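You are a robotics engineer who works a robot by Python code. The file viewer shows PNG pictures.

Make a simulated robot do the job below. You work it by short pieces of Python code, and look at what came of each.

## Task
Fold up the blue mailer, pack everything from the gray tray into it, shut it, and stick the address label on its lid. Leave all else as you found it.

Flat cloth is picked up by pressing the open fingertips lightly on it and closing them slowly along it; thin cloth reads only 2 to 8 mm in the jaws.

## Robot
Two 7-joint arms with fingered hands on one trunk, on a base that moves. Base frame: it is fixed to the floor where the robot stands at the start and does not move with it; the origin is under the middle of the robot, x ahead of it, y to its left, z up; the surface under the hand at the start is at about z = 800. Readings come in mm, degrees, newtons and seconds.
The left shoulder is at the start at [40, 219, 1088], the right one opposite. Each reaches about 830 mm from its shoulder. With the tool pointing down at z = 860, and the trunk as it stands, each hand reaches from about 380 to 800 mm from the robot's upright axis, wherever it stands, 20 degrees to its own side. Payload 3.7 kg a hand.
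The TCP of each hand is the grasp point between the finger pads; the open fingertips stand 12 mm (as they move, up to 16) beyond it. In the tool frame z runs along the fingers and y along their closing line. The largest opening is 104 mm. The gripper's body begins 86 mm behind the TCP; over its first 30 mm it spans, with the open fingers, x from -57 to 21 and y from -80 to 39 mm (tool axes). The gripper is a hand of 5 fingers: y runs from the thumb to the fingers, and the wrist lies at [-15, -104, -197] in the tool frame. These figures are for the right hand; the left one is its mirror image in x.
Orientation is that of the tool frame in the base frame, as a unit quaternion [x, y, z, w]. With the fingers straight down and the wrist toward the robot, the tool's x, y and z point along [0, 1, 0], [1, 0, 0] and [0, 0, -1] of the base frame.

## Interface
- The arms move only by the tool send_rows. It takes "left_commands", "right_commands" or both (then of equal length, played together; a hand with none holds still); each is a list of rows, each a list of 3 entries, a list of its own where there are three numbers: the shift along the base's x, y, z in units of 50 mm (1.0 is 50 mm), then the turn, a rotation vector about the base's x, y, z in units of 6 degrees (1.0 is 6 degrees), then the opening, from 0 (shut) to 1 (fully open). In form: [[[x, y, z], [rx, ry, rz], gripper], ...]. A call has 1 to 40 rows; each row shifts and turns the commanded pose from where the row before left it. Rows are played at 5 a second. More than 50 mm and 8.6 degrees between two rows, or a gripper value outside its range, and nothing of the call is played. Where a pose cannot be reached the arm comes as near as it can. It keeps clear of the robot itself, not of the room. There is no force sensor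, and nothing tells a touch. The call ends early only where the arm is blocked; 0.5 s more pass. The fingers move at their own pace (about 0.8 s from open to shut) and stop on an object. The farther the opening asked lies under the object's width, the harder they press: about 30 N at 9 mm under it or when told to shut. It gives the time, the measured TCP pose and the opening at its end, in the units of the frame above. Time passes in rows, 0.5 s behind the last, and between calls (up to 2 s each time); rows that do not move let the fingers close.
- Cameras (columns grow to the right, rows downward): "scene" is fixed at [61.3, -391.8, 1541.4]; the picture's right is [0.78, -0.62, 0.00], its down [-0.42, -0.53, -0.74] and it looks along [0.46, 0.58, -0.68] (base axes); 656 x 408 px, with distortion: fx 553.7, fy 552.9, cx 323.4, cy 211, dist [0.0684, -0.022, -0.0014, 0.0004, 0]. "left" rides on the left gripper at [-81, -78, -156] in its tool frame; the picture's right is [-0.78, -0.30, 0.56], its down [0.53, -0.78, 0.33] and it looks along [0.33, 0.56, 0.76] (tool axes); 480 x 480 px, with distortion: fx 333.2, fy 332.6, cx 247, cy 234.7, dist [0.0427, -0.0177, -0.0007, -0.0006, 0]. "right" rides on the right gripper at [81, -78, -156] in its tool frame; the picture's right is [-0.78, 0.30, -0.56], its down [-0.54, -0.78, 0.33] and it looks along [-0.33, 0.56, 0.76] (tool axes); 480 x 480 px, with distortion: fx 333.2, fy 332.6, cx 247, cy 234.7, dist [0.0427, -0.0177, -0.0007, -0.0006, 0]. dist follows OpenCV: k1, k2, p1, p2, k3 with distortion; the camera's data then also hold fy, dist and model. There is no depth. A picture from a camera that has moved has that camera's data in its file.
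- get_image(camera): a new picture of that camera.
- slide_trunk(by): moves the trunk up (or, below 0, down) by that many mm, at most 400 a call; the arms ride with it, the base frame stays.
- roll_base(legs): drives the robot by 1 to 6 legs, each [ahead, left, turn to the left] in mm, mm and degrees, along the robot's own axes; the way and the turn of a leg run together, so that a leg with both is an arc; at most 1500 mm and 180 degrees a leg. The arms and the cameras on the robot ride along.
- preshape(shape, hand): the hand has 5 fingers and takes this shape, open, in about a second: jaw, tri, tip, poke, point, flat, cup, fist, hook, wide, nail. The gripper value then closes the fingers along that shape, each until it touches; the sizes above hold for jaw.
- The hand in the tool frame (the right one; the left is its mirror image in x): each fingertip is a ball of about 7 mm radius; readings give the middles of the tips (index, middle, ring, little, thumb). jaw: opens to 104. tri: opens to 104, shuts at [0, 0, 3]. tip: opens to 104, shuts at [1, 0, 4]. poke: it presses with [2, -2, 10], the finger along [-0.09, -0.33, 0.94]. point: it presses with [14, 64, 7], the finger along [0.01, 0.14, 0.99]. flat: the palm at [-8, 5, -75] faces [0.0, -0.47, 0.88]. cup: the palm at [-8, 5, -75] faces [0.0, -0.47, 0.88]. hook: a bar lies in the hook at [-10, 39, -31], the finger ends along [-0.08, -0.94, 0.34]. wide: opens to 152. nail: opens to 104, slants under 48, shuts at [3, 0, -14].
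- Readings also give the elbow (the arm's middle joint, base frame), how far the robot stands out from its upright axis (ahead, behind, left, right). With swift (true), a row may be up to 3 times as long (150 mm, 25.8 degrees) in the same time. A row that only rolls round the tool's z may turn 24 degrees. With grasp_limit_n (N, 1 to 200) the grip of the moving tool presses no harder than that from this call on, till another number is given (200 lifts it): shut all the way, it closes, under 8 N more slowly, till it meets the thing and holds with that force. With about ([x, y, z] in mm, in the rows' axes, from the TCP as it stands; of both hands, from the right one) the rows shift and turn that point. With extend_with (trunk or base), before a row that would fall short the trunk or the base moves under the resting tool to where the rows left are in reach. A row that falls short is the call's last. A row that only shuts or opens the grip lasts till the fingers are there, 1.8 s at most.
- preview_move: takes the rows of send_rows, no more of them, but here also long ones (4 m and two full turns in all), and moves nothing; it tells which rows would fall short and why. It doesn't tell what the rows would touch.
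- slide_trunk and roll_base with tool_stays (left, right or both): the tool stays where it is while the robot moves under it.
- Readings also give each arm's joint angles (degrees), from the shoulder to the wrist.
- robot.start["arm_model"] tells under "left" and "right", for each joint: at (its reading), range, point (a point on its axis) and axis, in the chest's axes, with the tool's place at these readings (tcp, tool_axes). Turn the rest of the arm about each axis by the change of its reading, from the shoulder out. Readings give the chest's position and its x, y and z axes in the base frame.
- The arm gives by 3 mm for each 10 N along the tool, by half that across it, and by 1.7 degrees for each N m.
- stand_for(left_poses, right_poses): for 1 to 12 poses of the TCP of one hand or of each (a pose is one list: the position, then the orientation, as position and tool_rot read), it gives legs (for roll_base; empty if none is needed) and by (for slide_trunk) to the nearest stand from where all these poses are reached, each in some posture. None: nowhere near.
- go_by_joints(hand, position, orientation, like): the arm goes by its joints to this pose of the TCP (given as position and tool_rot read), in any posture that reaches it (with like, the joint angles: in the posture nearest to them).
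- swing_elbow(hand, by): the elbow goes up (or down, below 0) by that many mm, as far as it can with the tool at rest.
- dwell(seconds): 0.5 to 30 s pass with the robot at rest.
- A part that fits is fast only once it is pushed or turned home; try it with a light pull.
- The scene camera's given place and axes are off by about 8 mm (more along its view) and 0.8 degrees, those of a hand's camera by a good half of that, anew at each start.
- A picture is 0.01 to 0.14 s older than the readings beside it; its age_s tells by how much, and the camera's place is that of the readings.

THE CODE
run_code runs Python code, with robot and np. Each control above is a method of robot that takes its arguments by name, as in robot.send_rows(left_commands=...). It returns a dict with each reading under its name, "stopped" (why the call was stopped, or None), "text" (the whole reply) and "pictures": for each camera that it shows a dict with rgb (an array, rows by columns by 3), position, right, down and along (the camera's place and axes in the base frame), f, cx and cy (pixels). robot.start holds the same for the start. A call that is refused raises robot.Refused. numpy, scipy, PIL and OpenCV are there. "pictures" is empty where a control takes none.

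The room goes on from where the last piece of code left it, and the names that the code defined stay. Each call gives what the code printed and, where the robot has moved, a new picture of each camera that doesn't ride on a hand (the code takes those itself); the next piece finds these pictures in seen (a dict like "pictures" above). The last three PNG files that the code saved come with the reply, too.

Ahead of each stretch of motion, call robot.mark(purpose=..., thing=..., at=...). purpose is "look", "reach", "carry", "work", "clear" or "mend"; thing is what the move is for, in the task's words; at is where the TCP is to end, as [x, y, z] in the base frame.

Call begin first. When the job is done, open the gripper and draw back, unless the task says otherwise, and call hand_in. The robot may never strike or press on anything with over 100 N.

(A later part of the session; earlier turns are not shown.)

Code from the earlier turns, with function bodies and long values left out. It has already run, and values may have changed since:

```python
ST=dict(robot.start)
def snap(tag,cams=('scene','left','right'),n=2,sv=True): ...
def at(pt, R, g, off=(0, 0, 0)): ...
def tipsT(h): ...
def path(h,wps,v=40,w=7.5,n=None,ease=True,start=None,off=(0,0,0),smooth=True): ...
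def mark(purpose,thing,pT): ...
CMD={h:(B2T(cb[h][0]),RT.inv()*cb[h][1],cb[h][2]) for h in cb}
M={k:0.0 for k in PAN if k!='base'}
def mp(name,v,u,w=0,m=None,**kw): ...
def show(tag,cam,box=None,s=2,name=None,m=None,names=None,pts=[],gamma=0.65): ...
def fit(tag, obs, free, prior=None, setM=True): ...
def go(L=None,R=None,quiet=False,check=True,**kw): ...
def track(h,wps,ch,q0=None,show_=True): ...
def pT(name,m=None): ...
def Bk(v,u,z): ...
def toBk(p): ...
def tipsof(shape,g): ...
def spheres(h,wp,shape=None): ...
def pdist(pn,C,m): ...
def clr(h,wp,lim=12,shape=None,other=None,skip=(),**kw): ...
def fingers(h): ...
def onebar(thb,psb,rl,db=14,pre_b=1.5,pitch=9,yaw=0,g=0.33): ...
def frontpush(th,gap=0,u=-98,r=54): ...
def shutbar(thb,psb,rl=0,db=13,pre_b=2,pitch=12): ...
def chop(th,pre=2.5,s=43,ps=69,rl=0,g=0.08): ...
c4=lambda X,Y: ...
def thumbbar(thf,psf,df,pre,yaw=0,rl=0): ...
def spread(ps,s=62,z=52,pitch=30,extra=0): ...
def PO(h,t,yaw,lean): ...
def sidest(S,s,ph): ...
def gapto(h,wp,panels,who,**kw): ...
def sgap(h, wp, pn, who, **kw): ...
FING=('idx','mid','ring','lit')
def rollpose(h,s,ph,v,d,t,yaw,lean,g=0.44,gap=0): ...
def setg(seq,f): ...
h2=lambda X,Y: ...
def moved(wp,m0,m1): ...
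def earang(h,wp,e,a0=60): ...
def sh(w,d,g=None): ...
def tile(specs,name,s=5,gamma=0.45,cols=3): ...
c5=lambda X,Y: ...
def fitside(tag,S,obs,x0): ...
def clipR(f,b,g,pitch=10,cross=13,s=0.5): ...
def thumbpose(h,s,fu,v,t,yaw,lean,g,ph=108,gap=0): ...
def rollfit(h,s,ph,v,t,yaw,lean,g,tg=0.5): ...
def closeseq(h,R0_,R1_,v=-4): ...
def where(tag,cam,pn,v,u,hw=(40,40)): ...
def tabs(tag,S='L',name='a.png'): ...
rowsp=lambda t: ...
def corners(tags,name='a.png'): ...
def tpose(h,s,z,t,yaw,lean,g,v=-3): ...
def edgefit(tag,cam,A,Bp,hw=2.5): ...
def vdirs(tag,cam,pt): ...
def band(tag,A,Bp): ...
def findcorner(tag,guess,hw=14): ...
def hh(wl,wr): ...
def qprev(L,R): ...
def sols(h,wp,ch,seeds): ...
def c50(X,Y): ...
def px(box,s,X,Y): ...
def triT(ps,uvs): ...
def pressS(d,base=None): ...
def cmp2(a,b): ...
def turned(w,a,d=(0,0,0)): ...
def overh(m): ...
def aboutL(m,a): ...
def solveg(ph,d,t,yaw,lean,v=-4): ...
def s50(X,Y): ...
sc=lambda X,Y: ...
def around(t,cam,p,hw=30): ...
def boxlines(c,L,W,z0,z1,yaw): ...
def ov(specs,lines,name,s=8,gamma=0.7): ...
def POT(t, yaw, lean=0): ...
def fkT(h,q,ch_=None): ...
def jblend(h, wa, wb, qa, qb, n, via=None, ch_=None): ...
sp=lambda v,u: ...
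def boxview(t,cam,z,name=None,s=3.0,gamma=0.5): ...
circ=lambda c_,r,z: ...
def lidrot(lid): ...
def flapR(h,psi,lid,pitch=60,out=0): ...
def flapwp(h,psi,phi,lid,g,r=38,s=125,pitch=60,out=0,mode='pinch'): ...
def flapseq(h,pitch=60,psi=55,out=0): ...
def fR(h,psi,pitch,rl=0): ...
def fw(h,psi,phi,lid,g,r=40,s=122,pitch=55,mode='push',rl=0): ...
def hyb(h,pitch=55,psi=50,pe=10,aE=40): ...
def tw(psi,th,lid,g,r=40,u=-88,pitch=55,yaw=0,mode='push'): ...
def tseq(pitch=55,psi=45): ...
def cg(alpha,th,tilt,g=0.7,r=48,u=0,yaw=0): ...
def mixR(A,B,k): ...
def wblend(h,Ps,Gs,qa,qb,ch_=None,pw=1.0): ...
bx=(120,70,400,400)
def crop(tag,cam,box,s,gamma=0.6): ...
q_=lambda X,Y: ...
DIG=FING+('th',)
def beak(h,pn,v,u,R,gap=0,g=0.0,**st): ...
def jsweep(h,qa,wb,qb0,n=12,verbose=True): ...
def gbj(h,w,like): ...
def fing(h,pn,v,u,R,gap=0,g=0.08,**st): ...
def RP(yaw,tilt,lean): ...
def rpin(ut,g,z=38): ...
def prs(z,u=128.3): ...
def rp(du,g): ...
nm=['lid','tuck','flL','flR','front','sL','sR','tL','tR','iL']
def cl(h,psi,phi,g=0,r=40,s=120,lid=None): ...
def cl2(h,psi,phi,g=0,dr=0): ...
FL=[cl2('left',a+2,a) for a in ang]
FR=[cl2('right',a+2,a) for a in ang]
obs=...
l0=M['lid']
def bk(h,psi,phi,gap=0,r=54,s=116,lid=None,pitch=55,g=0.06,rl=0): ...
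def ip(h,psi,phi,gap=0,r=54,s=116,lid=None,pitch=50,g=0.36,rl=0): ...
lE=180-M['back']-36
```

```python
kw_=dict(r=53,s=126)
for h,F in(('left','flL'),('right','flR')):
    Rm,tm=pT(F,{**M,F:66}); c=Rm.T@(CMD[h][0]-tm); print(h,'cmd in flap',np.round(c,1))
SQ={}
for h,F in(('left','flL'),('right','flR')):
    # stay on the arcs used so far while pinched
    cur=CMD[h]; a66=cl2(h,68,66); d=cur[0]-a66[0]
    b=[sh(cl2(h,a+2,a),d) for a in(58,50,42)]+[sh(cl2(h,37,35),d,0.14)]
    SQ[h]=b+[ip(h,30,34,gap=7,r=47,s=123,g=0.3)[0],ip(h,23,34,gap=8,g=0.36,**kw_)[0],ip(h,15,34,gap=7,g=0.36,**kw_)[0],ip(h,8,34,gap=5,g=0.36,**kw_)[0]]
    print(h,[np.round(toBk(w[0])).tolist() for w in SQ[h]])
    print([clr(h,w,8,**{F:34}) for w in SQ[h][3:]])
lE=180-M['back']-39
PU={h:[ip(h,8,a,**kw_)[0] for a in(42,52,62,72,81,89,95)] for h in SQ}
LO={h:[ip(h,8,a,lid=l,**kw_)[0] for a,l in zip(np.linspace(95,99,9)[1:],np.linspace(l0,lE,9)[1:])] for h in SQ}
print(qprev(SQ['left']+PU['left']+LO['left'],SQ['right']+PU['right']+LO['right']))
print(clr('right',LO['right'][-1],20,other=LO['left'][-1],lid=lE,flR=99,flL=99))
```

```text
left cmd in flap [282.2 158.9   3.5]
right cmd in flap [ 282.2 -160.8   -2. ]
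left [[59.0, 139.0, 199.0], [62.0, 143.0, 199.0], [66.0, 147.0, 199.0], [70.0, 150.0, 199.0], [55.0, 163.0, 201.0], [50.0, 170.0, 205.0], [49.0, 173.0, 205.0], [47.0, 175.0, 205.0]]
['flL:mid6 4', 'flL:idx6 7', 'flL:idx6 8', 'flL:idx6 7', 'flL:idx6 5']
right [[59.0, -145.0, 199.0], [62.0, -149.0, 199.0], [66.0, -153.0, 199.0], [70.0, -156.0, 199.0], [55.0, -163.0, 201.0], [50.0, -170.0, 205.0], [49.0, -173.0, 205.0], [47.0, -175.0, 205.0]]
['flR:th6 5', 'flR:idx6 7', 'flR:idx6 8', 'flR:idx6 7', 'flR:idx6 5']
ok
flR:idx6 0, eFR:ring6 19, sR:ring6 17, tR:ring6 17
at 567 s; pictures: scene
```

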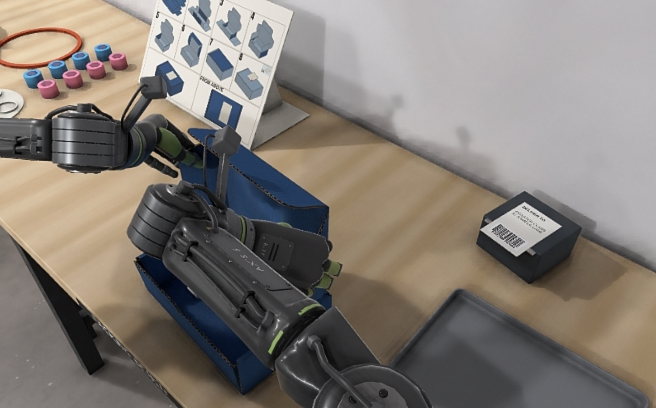

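```python
for h in SQ:
    w=SQ[h][3]; SQ[h]=SQ[h][:3]+[(w[0],w[1],0.0),(w[0],w[1],0.22)]+SQ[h][4:]
mark('work','side flaps of the mailer lid',SQ['right'][-1][0])
go(SQ['left'],SQ['right'])
snap('166',sv=False,n=3); M.update(flL=34,flR=34)
print(ST['left_fingertips'],ST['right_fingertips'])
show('166','scene',bx,3,'a.png',names=nm)
show('166','left',None,2,'b.png',names=nm,gamma=0.5)
show('166','right',None,2,'c.png',names=nm,gamma=0.5);
```

```text
t 570.2 stopped None base [-184.6, -15.0, 11.6] chest z 1089.0
left T [ 22.2  82.5 204.6] dev [ 0.8  0.2 -0.1] rot [-0.2  0.1 -0.2] w 36.8 q [81, 62, -67, 94, 95, -53, 45]
    idx [ 48.4  76.2 206.1] mid [ 49.   89.1 194. ] thumb [ -4.6  80.4 203. ] tool [-6.4, 26.0, 3.4] [0.0, -26.8, 2.2]
right T [ -17.  -263.5  202.9] dev [-0.3  2.1 -1.8] rot [-0.6  0.   0.3] w 36.5 q [92, 56, -82, 115, 63, -56, 95]
    idx [   8.7 -262.2  204.5] mid [   7.  -275.5  192.6] thumb [ -41.5 -254.9  200.3] tool [6.7, 24.6, 3.5] [0.2, -25.9, 3.5]
[[-6.4, 26.0, 3.4], [11.2, 27.0, 4.3], [27.1, 25.4, -0.2], [44.0, 27.7, -12.5], [0.0, -26.8, 2.2]] [[6.7, 24.6, 3.5], [-11.1, 26.2, 4.3], [-28.9, 25.9, -0.7], [-42.5, 28.1, -12.2], [0.2, -25.9, 3.5]]
at 570 s; pictures: scene, a.png, b.png, c.png
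```

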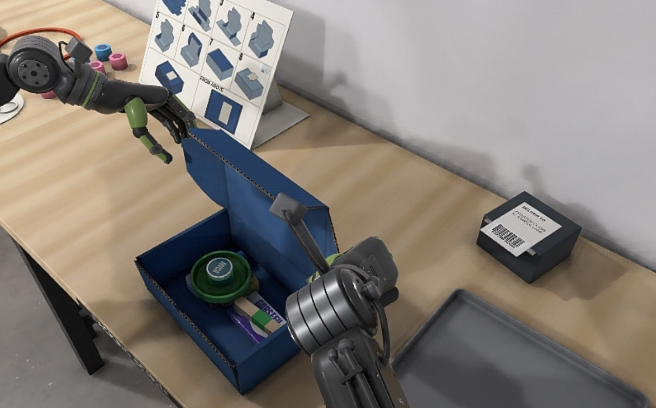

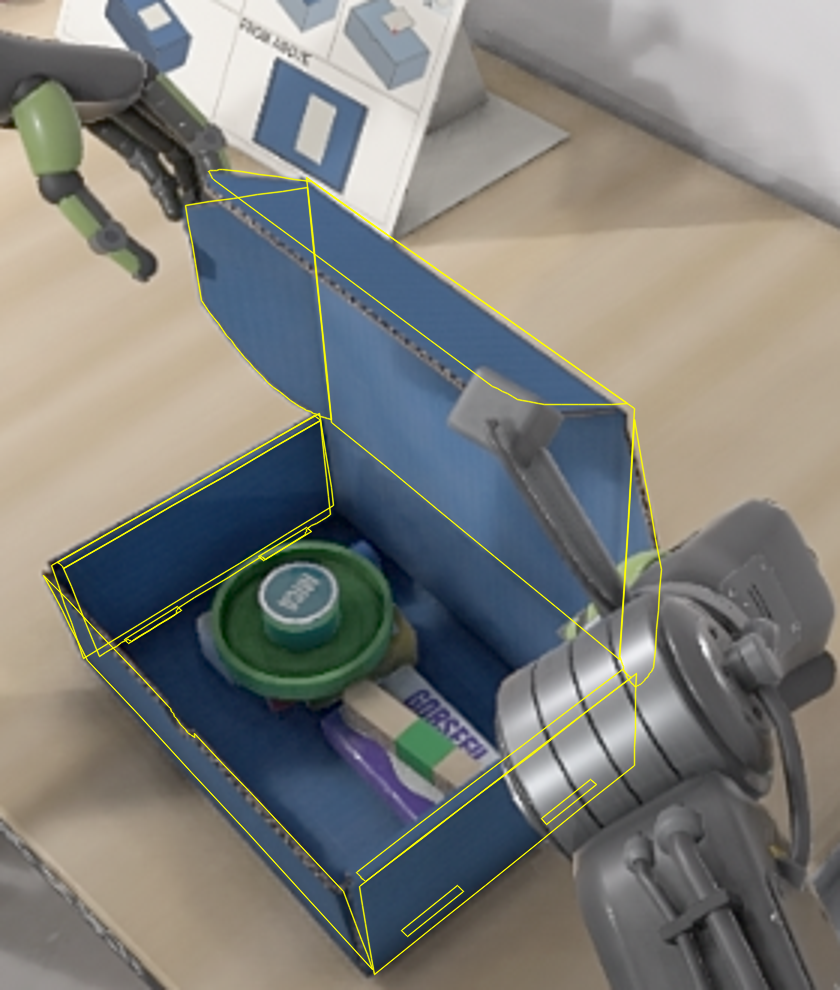

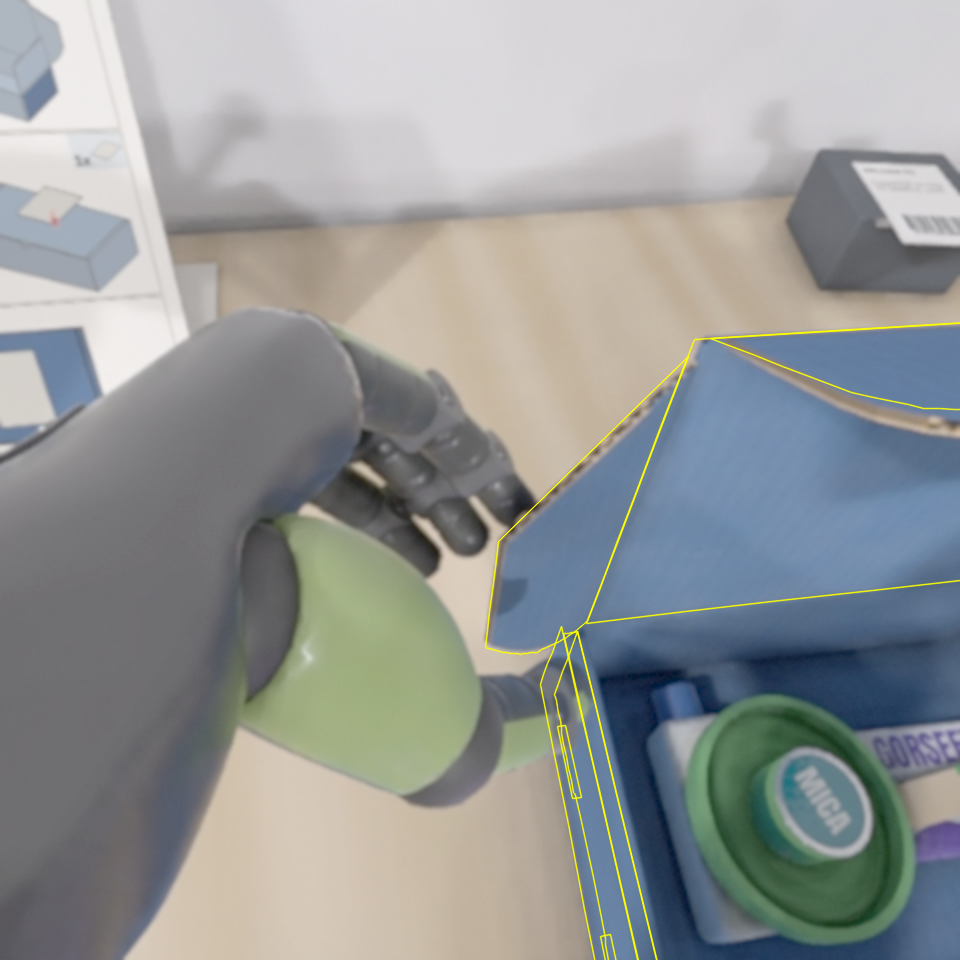

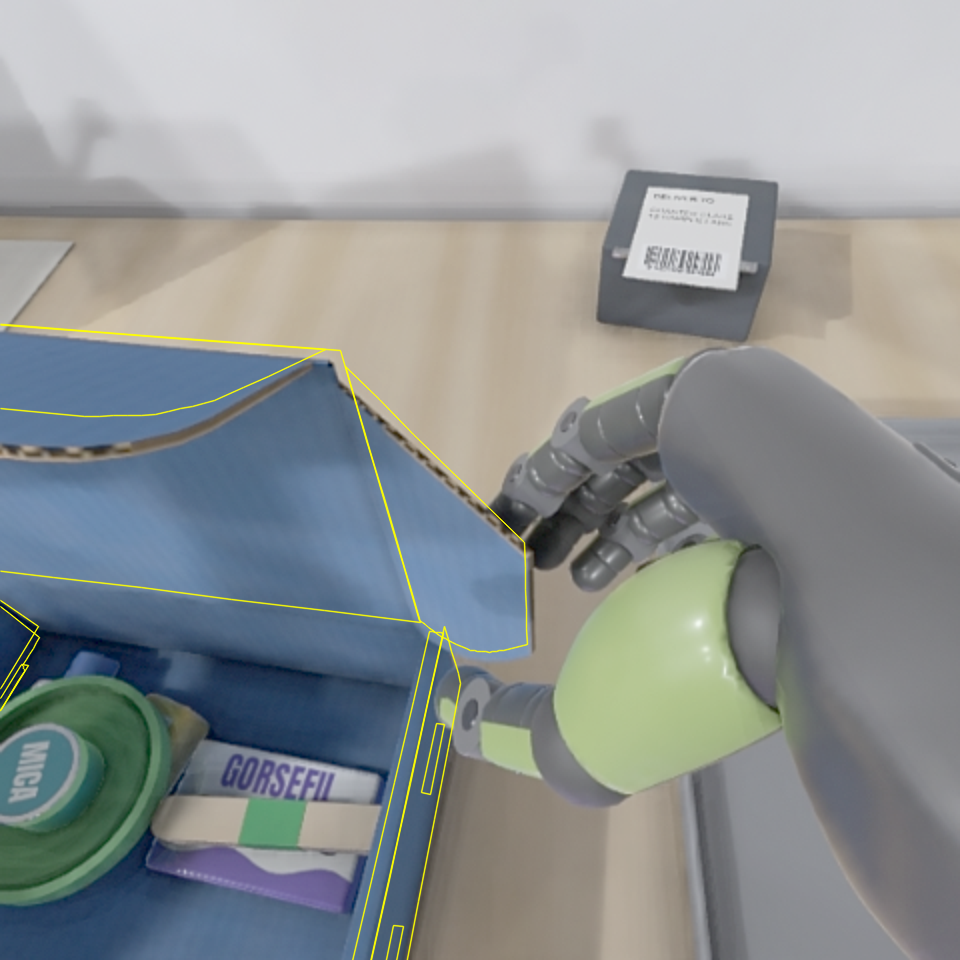

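```python
obs=[('left','lid',331,120.5,h2(699,340)),('left','flL',301.5,190,h2(500,543)),('left','flL',238.5,190,h2(488,648)),('left','lid',163.5,120.5,h2(588,624)),
('right','lid',331,-120.5,h2(333,362)),('right','flR',301.5,-190,h2(531,552)),('right','flR',238.5,-190,h2(533,652)),('right','lid',163.5,-120.5,h2(419,628)),
('scene','sR',-86.5,-132.5,px(bx,3,371,974)),('scene','front',-85.5,129.5,px(bx,3,86,657)),('scene','lid',331,-120.5,px(bx,3,628,410)),('scene','flL',301.5,190,px(bx,3,185,205))]
fit('166',obs,['dv','du','yaw','lid','flL','flR'])
l0=M['lid']; M['tuck']=62
for h,F in(('left','flL'),('right','flR')):
    Rm,tm=pT(F); print(h,'index in flap',np.round(Rm.T@(tipsT(h)[0]-tm)-[163.5,0,0],1))
off={'left':np.array([-0.8,-0.2,0]),'right':np.array([0.3,-1.5,1.8])}
kw_=dict(r=52,s=125)
PU={h:[sh(ip(h,8,a,**kw_)[0],off[h]) for a in(36,44,53,63,73,82,90,95)] for h in SQ}
for h in PU: print([np.round(toBk(w[0])).tolist() for w in PU[h]])
mark('work','side flaps of the mailer lid',PU['right'][-1][0])
go(PU['left'],PU['right'])
snap('167',sv=False,n=3); M.update(flL=95,flR=95)
print(ST['left_fingertips'],ST['right_fingertips'])
show('167','scene',bx,3,'a.png',names=nm)
show('167','left',None,2,'b.png',names=nm,gamma=0.5)
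show('167','right',None,2,'c.png',names=nm,gamma=0.5);
```

```text
{'dv': -45.6, 'du': -85.6, 'yaw': -7.1, 'lid': -1.3, 'flL': 34.4, 'flR': 30.9} res [1.  0.5 0.8 0.8 2.  0.8 1.1 0.6 1.7 0.4 1.5 0.4]
left index in flap [126.5 173.3 -13.3]
right index in flap [ 125.  -169.8  -10.2]
[[40.0, 170.0, 204.0], [34.0, 166.0, 204.0], [27.0, 161.0, 204.0], [21.0, 154.0, 204.0], [17.0, 146.0, 205.0], [14.0, 139.0, 205.0], [12.0, 131.0, 205.0], [12.0, 127.0, 205.0]]
[[41.0, -172.0, 206.0], [35.0, -168.0, 206.0], [29.0, -163.0, 206.0], [23.0, -156.0, 206.0], [18.0, -148.0, 206.0], [15.0, -140.0, 207.0], [13.0, -133.0, 207.0], [13.0, -129.0, 207.0]]
t 572.2 stopped None base [-184.6, -15.0, 11.6] chest z 1089.1
left T [-18.   40.  205.9] dev [0.4 1.1 1.1] rot [0.1 0.  0.2] w 38.0 q [81, 64, -68, 107, 87, -52, 58]
    idx [  8.1  33.4 207.4] mid [  8.8  46.4 195.4] thumb [-44.8  38.1 204.2] tool [-6.4, 26.0, 3.4] [0.0, -26.8, 2.2]
right T [ -49.  -213.   204.2] dev [-0.3  1.9 -2.4] rot [-0.3 -0.1  0.1] w 37.0 q [94, 50, -82, 122, 56, -64, 109]
    idx [ -21.7 -212.1  205.1] mid [ -25.2 -225.4  193.9] thumb [ -74.9 -204.9  201.9] tool [6.6, 26.2, 4.4] [-0.5, -27.1, 2.4]
[[-6.4, 26.0, 3.4], [11.2, 27.0, 4.3], [27.1, 25.4, -0.2], [44.0, 27.7, -12.5], [0.0, -26.8, 2.2]] [[6.6, 26.2, 4.4], [-11.1, 26.2, 4.3], [-28.9, 25.9, -0.7], [-42.5, 28.1, -12.2], [-0.5, -27.1, 2.4]]
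at 572 s; pictures: scene, a.png, b.png, c.png
```

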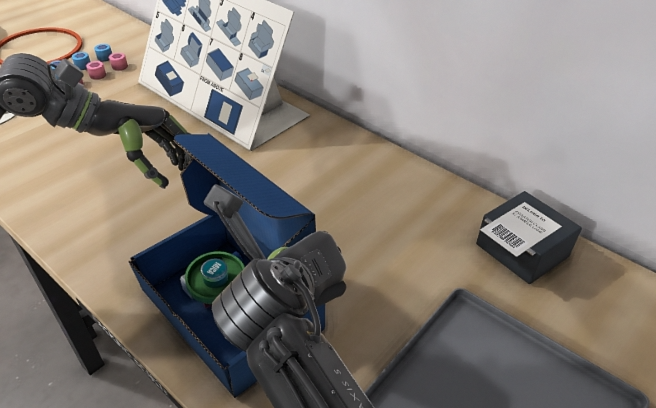

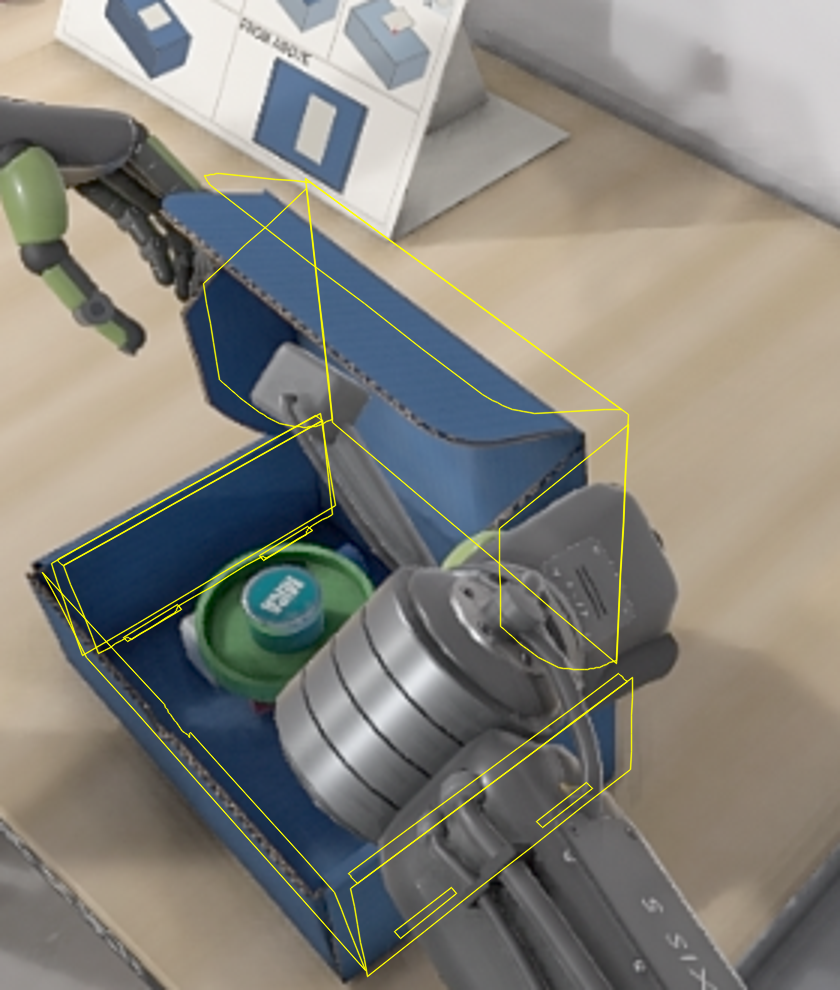

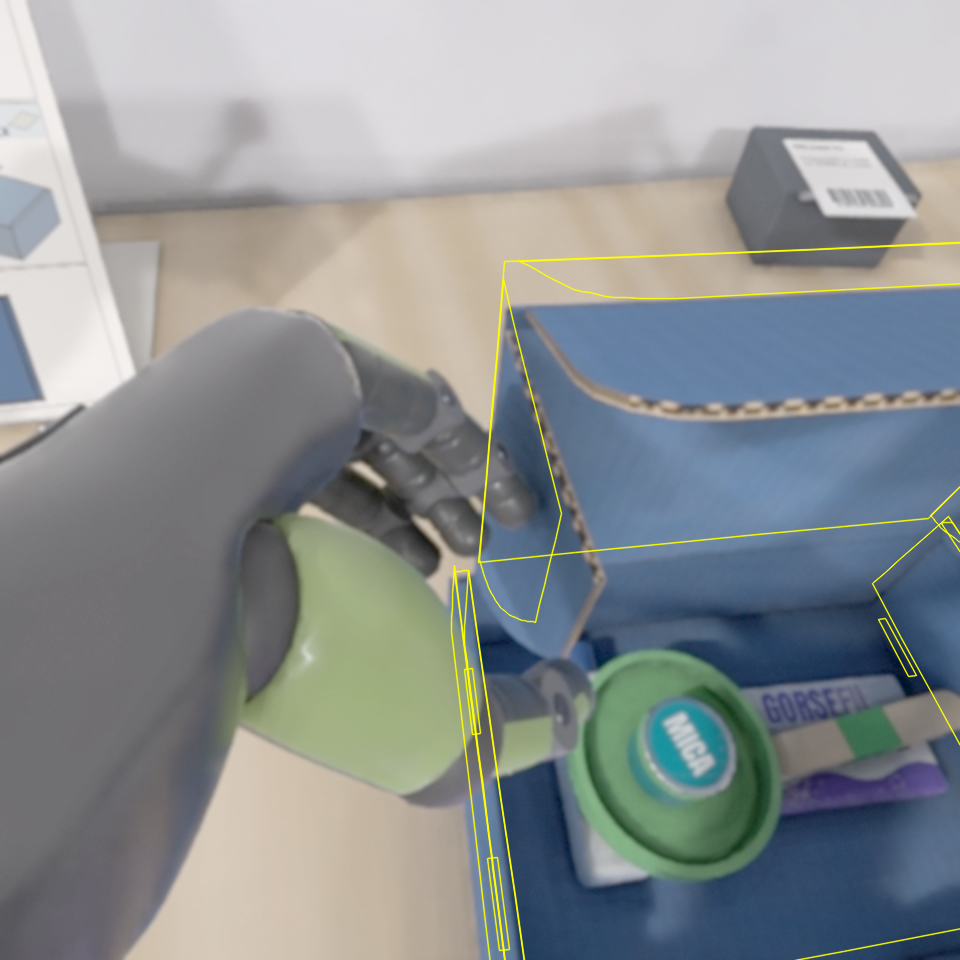

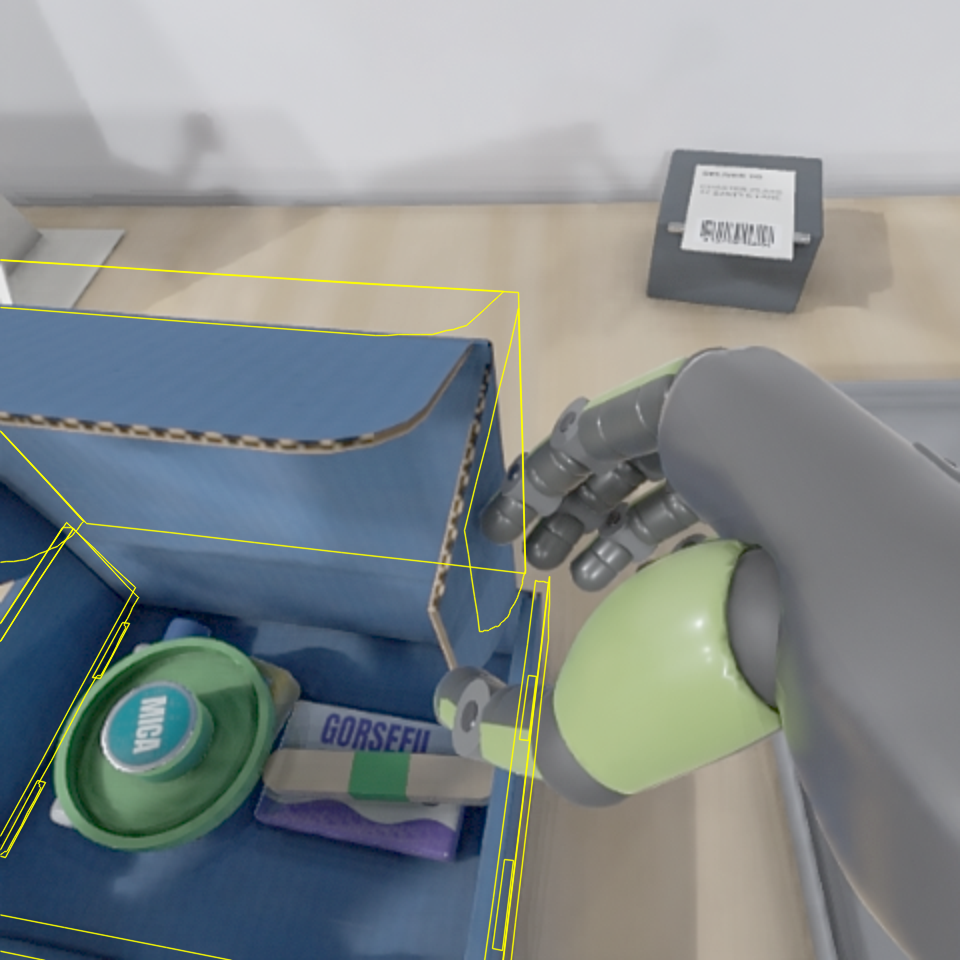

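```python
obs=[('left','lid',331,120.5,h2(507,306)),('left','flL',301.5,190,h2(603,578)),('left','flL',238.5,190,h2(566,655)),('left','lid',163.5,120.5,h2(476,580)),
('right','lid',331,-120.5,h2(492,342)),('right','flR',301.5,-190,h2(433,610)),('right','flR',238.5,-190,h2(454,668)),('right','lid',163.5,-120.5,h2(518,590)),('right','lid',163.5,120.5,h2(58,530)),
('scene','sR',-86.5,-132.5,px(bx,3,345,981)),('scene','front',-85.5,129.5,px(bx,3,68,658)),('scene','lid',331,-120.5,px(bx,3,585,435)),('scene','flL',301.5,190,px(bx,3,184,316)),('scene','flL',238.5,190,px(bx,3,207,400)),('scene','lid',331,120.5,px(bx,3,266,190))]
fit('167',obs,['dv','du','yaw','back','lid','flL','flR'])
CT={}
for h,F in(('left','flL'),('right','flR')):
    Rm,tm=pT(F); CT[h]=Rm.T@(tipsT(h)[0]-tm); print(h,'index in flap',np.round(CT[h]-[163.5,0,0],1))
print('front edge to bench edge',[round(Bk(-95,u,0)[0]+206-0.054*Bk(-95,u,0)[1]) for u in(-133,133)])
def lower(h,lid,dphi=0):
    F='flL' if h=='left' else 'flR'; Rm,tm=pT(F,{**M,'lid':lid,F:M[F]+dphi}); return sh(CMD[h],Rm@CT[h]+tm-tipsT(h)[0])
lE=180-M['back']-40
LO={h:[lower(h,l) for l in np.linspace(M['lid'],lE,10)[1:]] for h in CT}
for x,y,l in zip(LO['left'],LO['right'],np.linspace(M['lid'],lE,10)[1:]): print(round(l),np.round(toBk(y[0])),clr('left',x,15,other=y,lid=l),'|',clr('right',y,15,other=x,lid=l))
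print(qprev(LO['left'],LO['right'])); track('right',LO['right'][2::3],None);
```

```text
{'dv': -53.5, 'du': -80.3, 'yaw': -7.4, 'back': 89.2, 'lid': 3.3, 'flL': 105.2, 'flR': 95.9} res [3.5 1.  1.8 1.9 0.9 4.1 4.6 1.5 7.1 0.4 0.9 0.7 1.  2.  0.6]
left index in flap [130.  154.   -8.3]
right index in flap [ 127.6 -152.2   -8.4]
front edge to bench edge [52, 72]
9 [  11. -133.  203.] flL:idx6 0 | flR:idx6 4
14 [  -0. -133.  197.] flL:idx6 0 | flR:idx6 4
19 [ -11. -133.  191.] flL:idx6 0 | flR:idx6 4
24 [ -21. -133.  184.] flL:idx6 1 | flR:idx6 4
30 [ -30. -133.  177.] flL:idx6 1 | flR:idx6 4
35 [ -38. -133.  168.] flL:idx6 1 | flR:idx6 4
40 [ -46. -133.  158.] flL:idx6 1 | flR:idx6 4
46 [ -53. -133.  148.] tuck:th4 15, flL:idx6 1 | flR:idx6 4
51 [ -59. -133.  138.] tuck:th4 12, flL:idx6 1 | flR:idx6 4
ok
r [ 77  48 -66 129  51 -74 108] err 0.0 margin 15 elbow [-292. -588.  248.] wrist [-218. -317.  333.]
r [ 63  46 -56 135  44 -81 106] err 0.0 margin 9 elbow [-299. -579.  195.] wrist [-246. -313.  309.]
r [ 50  43 -49 139  37 -85 103] err 0.0 margin 5 elbow [-316. -567.  145.] wrist [-266. -311.  279.]
at 572 s; pictures: scene
```

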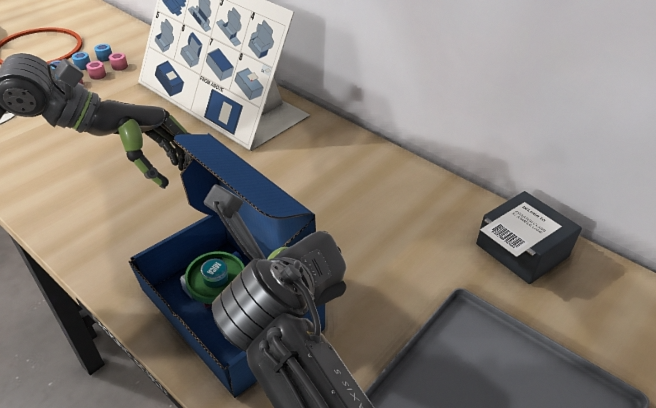

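```python
ls=np.linspace(M['lid'],lE,10)[1:]; lid_a=M['lid']
mark('work','mailer lid',LO['right'][3][0])
go(LO['left'][:4],LO['right'][:4])
snap('168',sv=False,n=2); M['lid']=ls[3]
show('168','scene',bx,3,'a.png',names=nm)
show('168','left',None,2,'b.png',names=nm,gamma=0.5)
show('168','right',None,2,'c.png',names=nm,gamma=0.5);
```

```text
t 573.7 stopped None base [-184.6, -15.0, 11.6] chest z 1089.1
left T [-61.3  45.5 182.7] dev [0.4 1.  1.1] rot [-0.1  0.  -0.2] w 37.3 q [79, 72, -71, 117, 86, -47, 61]
    idx [-36.   38.1 183.3] mid [-34.3  51.7 172.2] thumb [-88.   43.7 181. ] tool [-6.3, 25.2, 4.5] [0.0, -26.8, 2.2]
right T [ -90.8 -208.4  184.3] dev [ 0.5  0.9 -0.1] rot [-0.3 -0.1  0.3] w 38.4 q [93, 52, -85, 132, 51, -66, 117]
    idx [ -63.9 -208.8  186. ] mid [ -66.9 -220.7  174. ] thumb [-116.7 -200.4  182.1] tool [6.1, 26.1, 2.9] [-0.5, -27.1, 2.4]
at 574 s; pictures: scene, a.png, b.png, c.png
```

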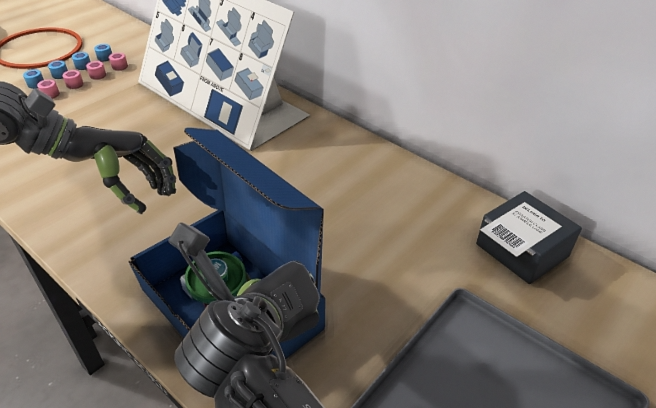

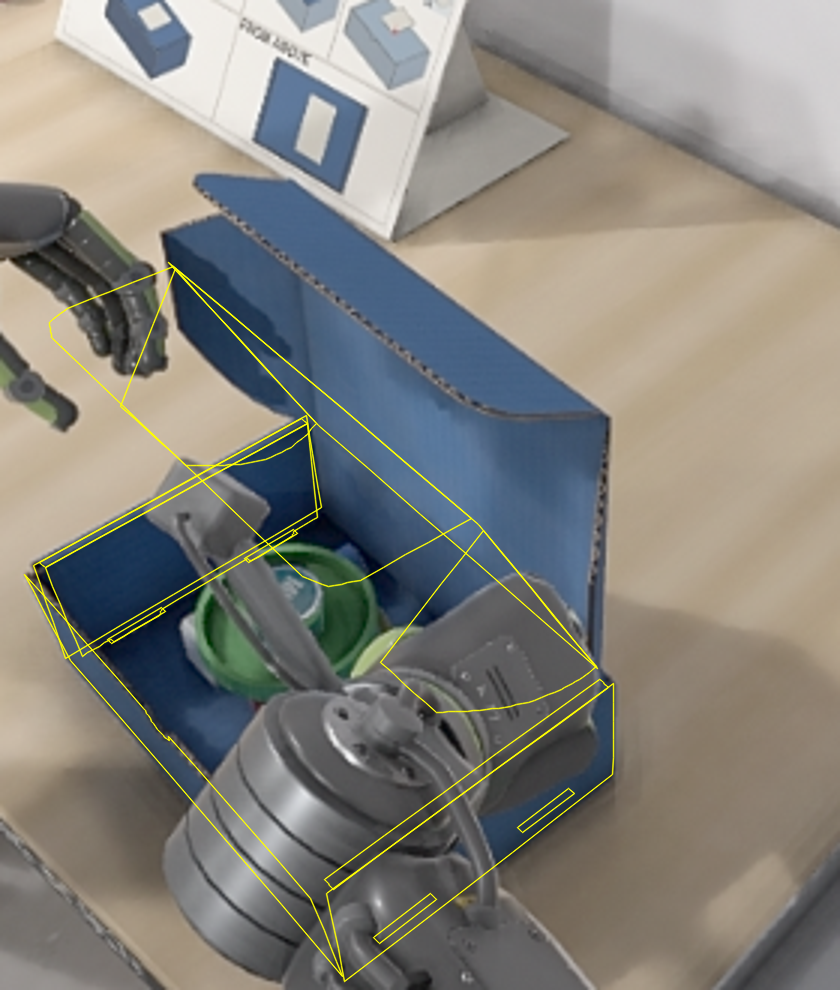

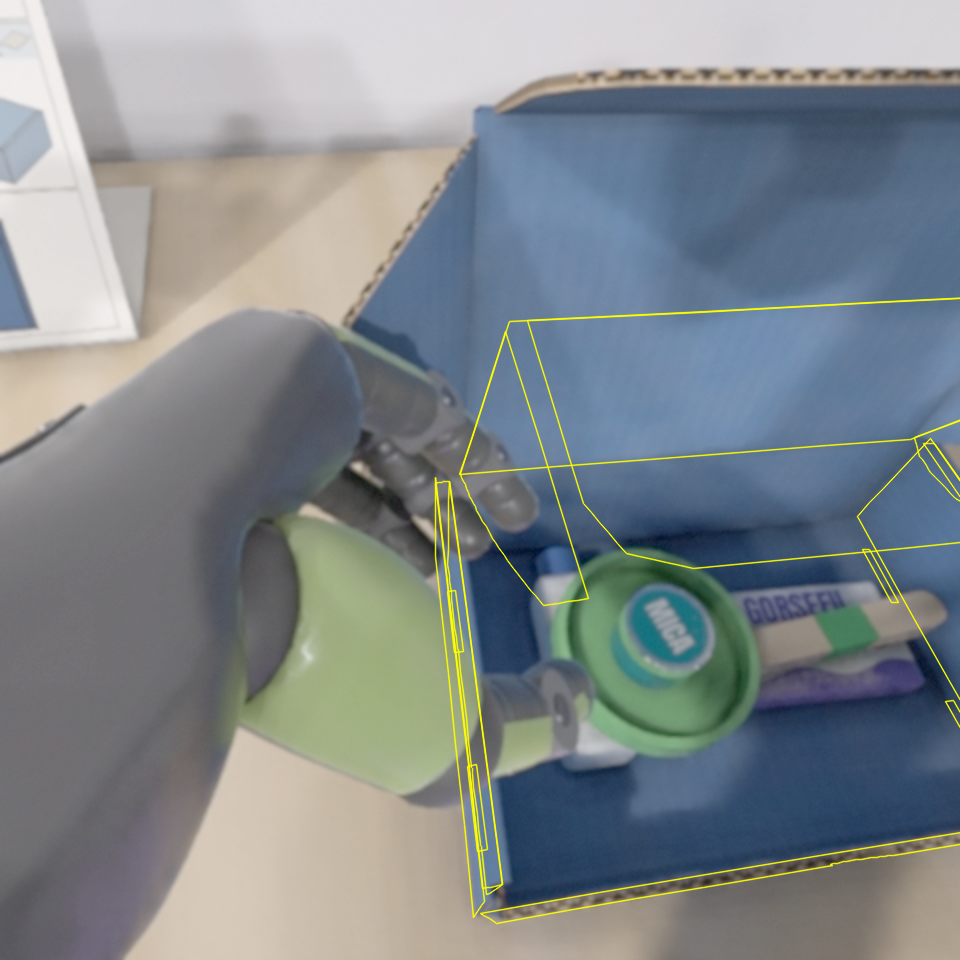

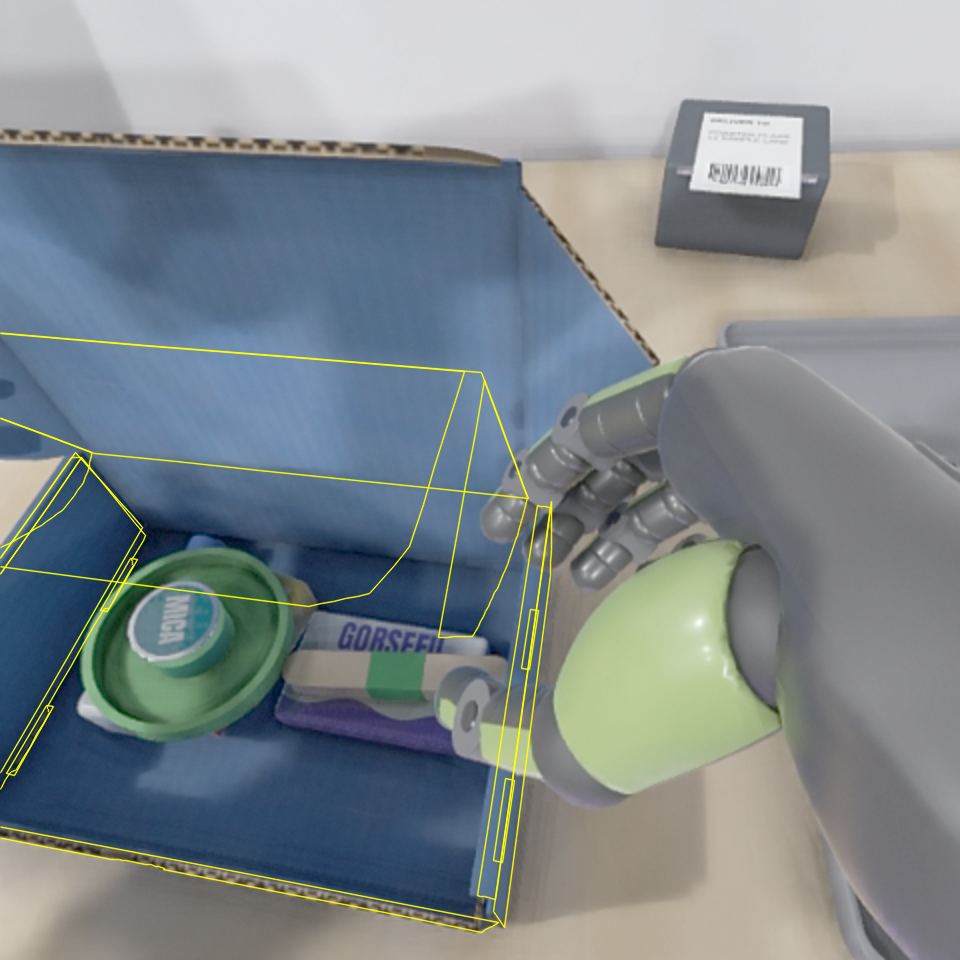

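```python
M.update(lid=0,flL=50,flR=48)
obs=[('left','lid',331,120.5,h2(476,108)),('right','lid',331,-120.5,h2(521,161)),('right','flR',301.5,-190,h2(659,362)),('left','sL',-86.5,210,h2(478,912)),('right','sR',-86.5,-210,h2(506,925)),('right','lid',163.5,120.5,h2(88,450)),('right','lid',163.5,-120.5,h2(529,497)),('left','lid',163.5,120.5,h2(463,473)),
('scene','sR',-86.5,-132.5,px(bx,3,345,981)),('scene','front',-85.5,129.5,px(bx,3,68,658)),('scene','lid',331,-120.5,px(bx,3,610,416)),('scene','flL',301.5,190,px(bx,3,161,232)),('scene','flL',238.5,190,px(bx,3,178,327)),('scene','lid',331,120.5,px(bx,3,290,180)),('scene','tuck',400,111,px(bx,3,194,182))]
fit('168',obs,['dv','du','yaw','back','lid','flL','flR','tuck'])
l0=M['lid']; lean0=M['back']+l0-90
def cgf(h,phi=96,lid=None,s=134,psi=-25,pitch=36,g=0.42,fgap=1.0,out=0):
    sg=1 if h=='left' else -1; F='flL' if h=='left' else 'flR'; lid=l0 if lid is None else lid; st={F:phi,'lid':lid}
    R=fR(h,psi,pitch,M['back']+lid-90); tip=tipsof('jaw',g)[4]
    Rl,tl=pT('lid',{**M,**st}); eu=Rl@np.array([0,sg,0.]); en=Rl@np.array([0,0,1.])
    p=mp('lid',163.5+s,sg*135,38,**st)
    for k in range(30):
        w=at(p,R,g,tip); p=p-eu*0.7*gapto(h,w,[F],('th',),**st)
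        w=at(p,R,g,tip); p=p+en*0.7*(gapto(h,w,['lid'],FING,**st)-fgap)
    return at(p+eu*out,R,g,tip),st
for h in('right','left'):
  F='flL' if h=='left' else 'flR'
  for lid in(l0,25,51):
    w,st=cgf(h,lid=lid); Rl,tl=pT('lid',{**M,**st}); t=tipsof('jaw',0.42)*[-1 if h=='left' else 1,1,1]
    print(h,round(lid),np.round(toBk(w[0])),np.round([Rl.T@(w[0]+w[1].apply(x)-tl)-[163.5,0,1] for x in t]).tolist(),clr(h,w,14,**st))
  track(h,[cgf(h,lid=l)[0] for l in(l0,25,51)],None)
```

```text
{'dv': -56.3, 'du': -80.6, 'yaw': -7.3, 'back': 86.7, 'lid': 0.2, 'flL': 53.9, 'flR': 48.1, 'tuck': 64.6} res [1.5 3.6 1.3 5.8 6.9 4.1 0.4 1.4 2.  1.8 1.  0.5 0.3 1.2 1.2]
right 0 [  83. -113.  215.] [[138.0, -95.0, -9.0], [124.0, -104.0, -13.0], [113.0, -115.0, -19.0], [110.0, -134.0, -28.0], [134.0, -124.0, 42.0]] lid:idx6 1, flR:th6 0
right 25 [  27. -113.  199.] [[138.0, -95.0, -9.0], [124.0, -104.0, -13.0], [113.0, -115.0, -19.0], [110.0, -134.0, -28.0], [134.0, -124.0, 42.0]] lid:idx6 1, flR:th6 0
right 51 [ -20. -113.  159.] [[138.0, -95.0, -9.0], [124.0, -104.0, -13.0], [113.0, -115.0, -19.0], [110.0, -134.0, -28.0], [134.0, -124.0, 42.0]] lid:idx6 1, flR:th6 0
r [ 68  36 -49  84  98 -61  38] err 0.0 margin 54 elbow [-260. -540.  204.] wrist [ -32. -396.  320.]
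r [ 54  45 -43 110  79 -45  38] err 0.0 margin 34 elbow [-312. -579.  166.] wrist [-129. -384.  287.]
r [ 32  47 -36 126  53 -30  29] err 0.0 margin 18 elbow [-380. -587.  107.] wrist [-208. -374.  212.]
left 0 [ 83. 113. 215.] [[138.0, 95.0, -9.0], [124.0, 104.0, -13.0], [113.0, 115.0, -19.0], [110.0, 134.0, -28.0], [134.0, 124.0, 42.0]] lid:idx6 1, flL:th6 0
left 25 [ 27. 113. 199.] [[138.0, 95.0, -9.0], [124.0, 104.0, -13.0], [113.0, 115.0, -19.0], [110.0, 134.0, -28.0], [134.0, 124.0, 42.0]] lid:idx6 1, flL:th6 0
left 51 [-20. 113. 159.] [[138.0, 95.0, -9.0], [124.0, 104.0, -13.0], [113.0, 115.0, -19.0], [110.0, 134.0, -28.0], [134.0, 124.0, 42.0]] lid:idx6 1, flL:th6 0
l [ 77  32 -45  48 113 -86   3] err 0.0 margin 29 elbow [-234.  231.  240.] wrist [ 48. 219. 320.]
l [ 53  45 -29  83 112 -69  -6] err 0.0 margin 46 elbow [-311.  293.  167.] wrist [-50. 231. 287.]
l [ 25  42  -5 101 110 -62 -31] err 0.0 margin 43 elbow [-388.  285.   83.] wrist [-128.  241.  212.]
at 574 s; pictures: none, as the robot has not moved
```

```python
AP={};IN={}
for h in('right','left'):
    sg=1 if h=='left' else -1
    w3=cgf(h,out=58,fgap=5)[0]; w4=cgf(h,fgap=4)[0]; c=CMD[h]
    AP[h]=path(h,[(Bk(-22,sg*185,190),mixR(c[1],w3[1],0.3),0.40),(Bk(20,sg*218,205),mixR(c[1],w3[1],0.7),0.42),(Bk(72,sg*205,214),w3[1],0.42),w3],v=28,w=6,n=10)
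    IN[h]=path(h,[w4],v=11,start=w3,n=7)
    print(h,[(np.round(toBk(w[0])).tolist(),clr(h,w,14)) for w in AP[h]])
    F='flL' if h=='left' else 'flR'
    for w in IN[h]:
        a=M[F]
        while gapto(h,w,[F],DIG,**{F:a})<0 and a<120: a+=1
        N,C,r=spheres(h,w); d=pdist(F,C,{**M,F:a})-r; print('   ',np.round(toBk(w[0])),round(a),N[d.argmin()],round(gapto(h,w,['lid',F],FING,**{F:a}),1))
print(qprev(AP['left']+IN['left'],AP['right']+IN['right']))
```

```text
right [([-21.0, -145.0, 185.0], ''), ([-23.0, -167.0, 187.0], ''), ([-22.0, -187.0, 190.0], ''), ([-10.0, -205.0, 196.0], ''), ([9.0, -217.0, 202.0], ''), ([28.0, -217.0, 207.0], ''), ([54.0, -211.0, 212.0], ''), ([75.0, -203.0, 214.0], ''), ([84.0, -185.0, 215.0], ''), ([87.0, -172.0, 215.0], 'flR:th6 13')]
    [  87. -167.  215.] 48 th6 21.9
    [  87. -158.  215.] 48 th6 15.3
    [  86. -148.  215.] 54 th6 7.8
    [  86. -138.  215.] 65 th6 4.4
    [  86. -127.  215.] 77 th6 4.2
    [  86. -118.  215.] 90 th6 4.1
    [  86. -114.  215.] 96 th6 4.0
left [([-23.0, 138.0, 183.0], ''), ([-24.0, 162.0, 186.0], ''), ([-22.0, 183.0, 189.0], ''), ([-14.0, 199.0, 195.0], ''), ([4.0, 213.0, 201.0], ''), ([25.0, 218.0, 206.0], ''), ([53.0, 214.0, 211.0], ''), ([73.0, 203.0, 214.0], ''), ([84.0, 185.0, 215.0], ''), ([87.0, 172.0, 215.0], '')]
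    [ 87. 167. 215.] 54 th6 22.7
    [ 87. 158. 215.] 54 th6 15.5
    [ 86. 148. 215.] 55 th6 7.8
    [ 86. 138. 215.] 65 th6 4.4
    [ 86. 127. 215.] 77 th6 4.2
    [ 86. 118. 215.] 90 th6 4.1
    [ 86. 114. 215.] 97 th6 4.0
ok
at 574 s; pictures: scene
```

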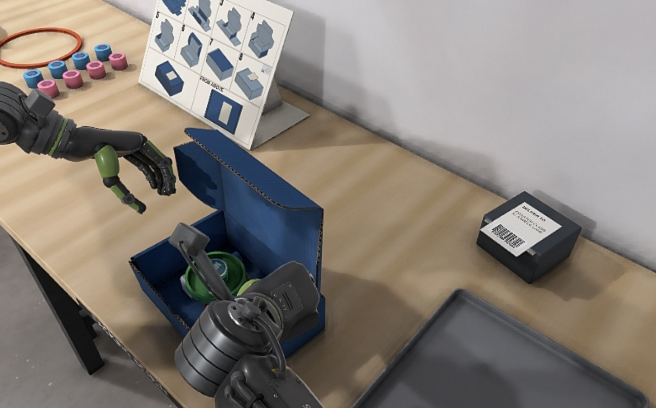

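```python
SQ={}
for h in('right','left'):
    w3=cgf(h,out=58,fgap=6)[0]; w4=cgf(h,phi=97,fgap=4)[0]; c=CMD[h]; sg=1 if h=='left' else -1
    s=path(h,[(Bk(-22,sg*185,190),mixR(c[1],w3[1],0.3),0.42),(Bk(20,sg*218,205),mixR(c[1],w3[1],0.7),0.42),(Bk(72,sg*205,214),w3[1],0.42),w3],v=28,w=6,ease=False,n=9)+path(h,[w4],v=11,start=w3,n=7,ease=False)
    SQ[h]=[sh((w[0],w[1],0.42),off[h]) for w in s]
mark('mend','side flaps of the mailer lid',SQ['right'][-1][0])
go(SQ['left'],SQ['right'])
snap('169',sv=False,n=3); M.update(flL=97,flR=97)
print(ST['left_fingertips'],ST['right_fingertips'])
show('169','scene',bx,3,'a.png',names=nm)
show('169','left',None,2,'b.png',names=nm,gamma=0.5)
show('169','right',None,2,'c.png',names=nm,gamma=0.5);
```

```text
t 577.4 stopped None base [-184.6, -15.0, 11.6] chest z 1092.3
left T [ 41.2  21.5 214.4] dev [-1.3  1.2 -0.4] rot [0.1 0.1 0.1] w 43.7 q [82, 36, -63, 49, 127, -80, 0]
    idx [ 62.7   0.3 216. ] mid [ 66.3   9.4 201.8] thumb [ 15.   35.5 213.6] tool [-6.2, 29.4, 3.5] [0.7, -29.5, 3.1]
right T [  15.4 -205.5  215.5] dev [ 0.7 -0.3 -1.1] rot [-0.1 -0.1  0.4] w 45.4 q [86, 43, -78, 84, 120, -46, 30]
    idx [  40.9 -190.5  216. ] mid [  44.3 -200.1  202.6] thumb [ -14.8 -213.2  214.1] tool [5.1, 28.8, 4.1] [-1.2, -31.0, 3.3]
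[[-6.2, 29.4, 3.5], [11.0, 28.3, 3.7], [27.2, 30.6, 0.2], [42.7, 30.5, -12.3], [0.7, -29.5, 3.1]] [[5.1, 28.8, 4.1], [-11.7, 29.7, 3.4], [-28.2, 28.4, 0.6], [-42.0, 31.5, -12.5], [-1.2, -31.0, 3.3]]
at 577 s; pictures: scene, a.png, b.png, c.png
```

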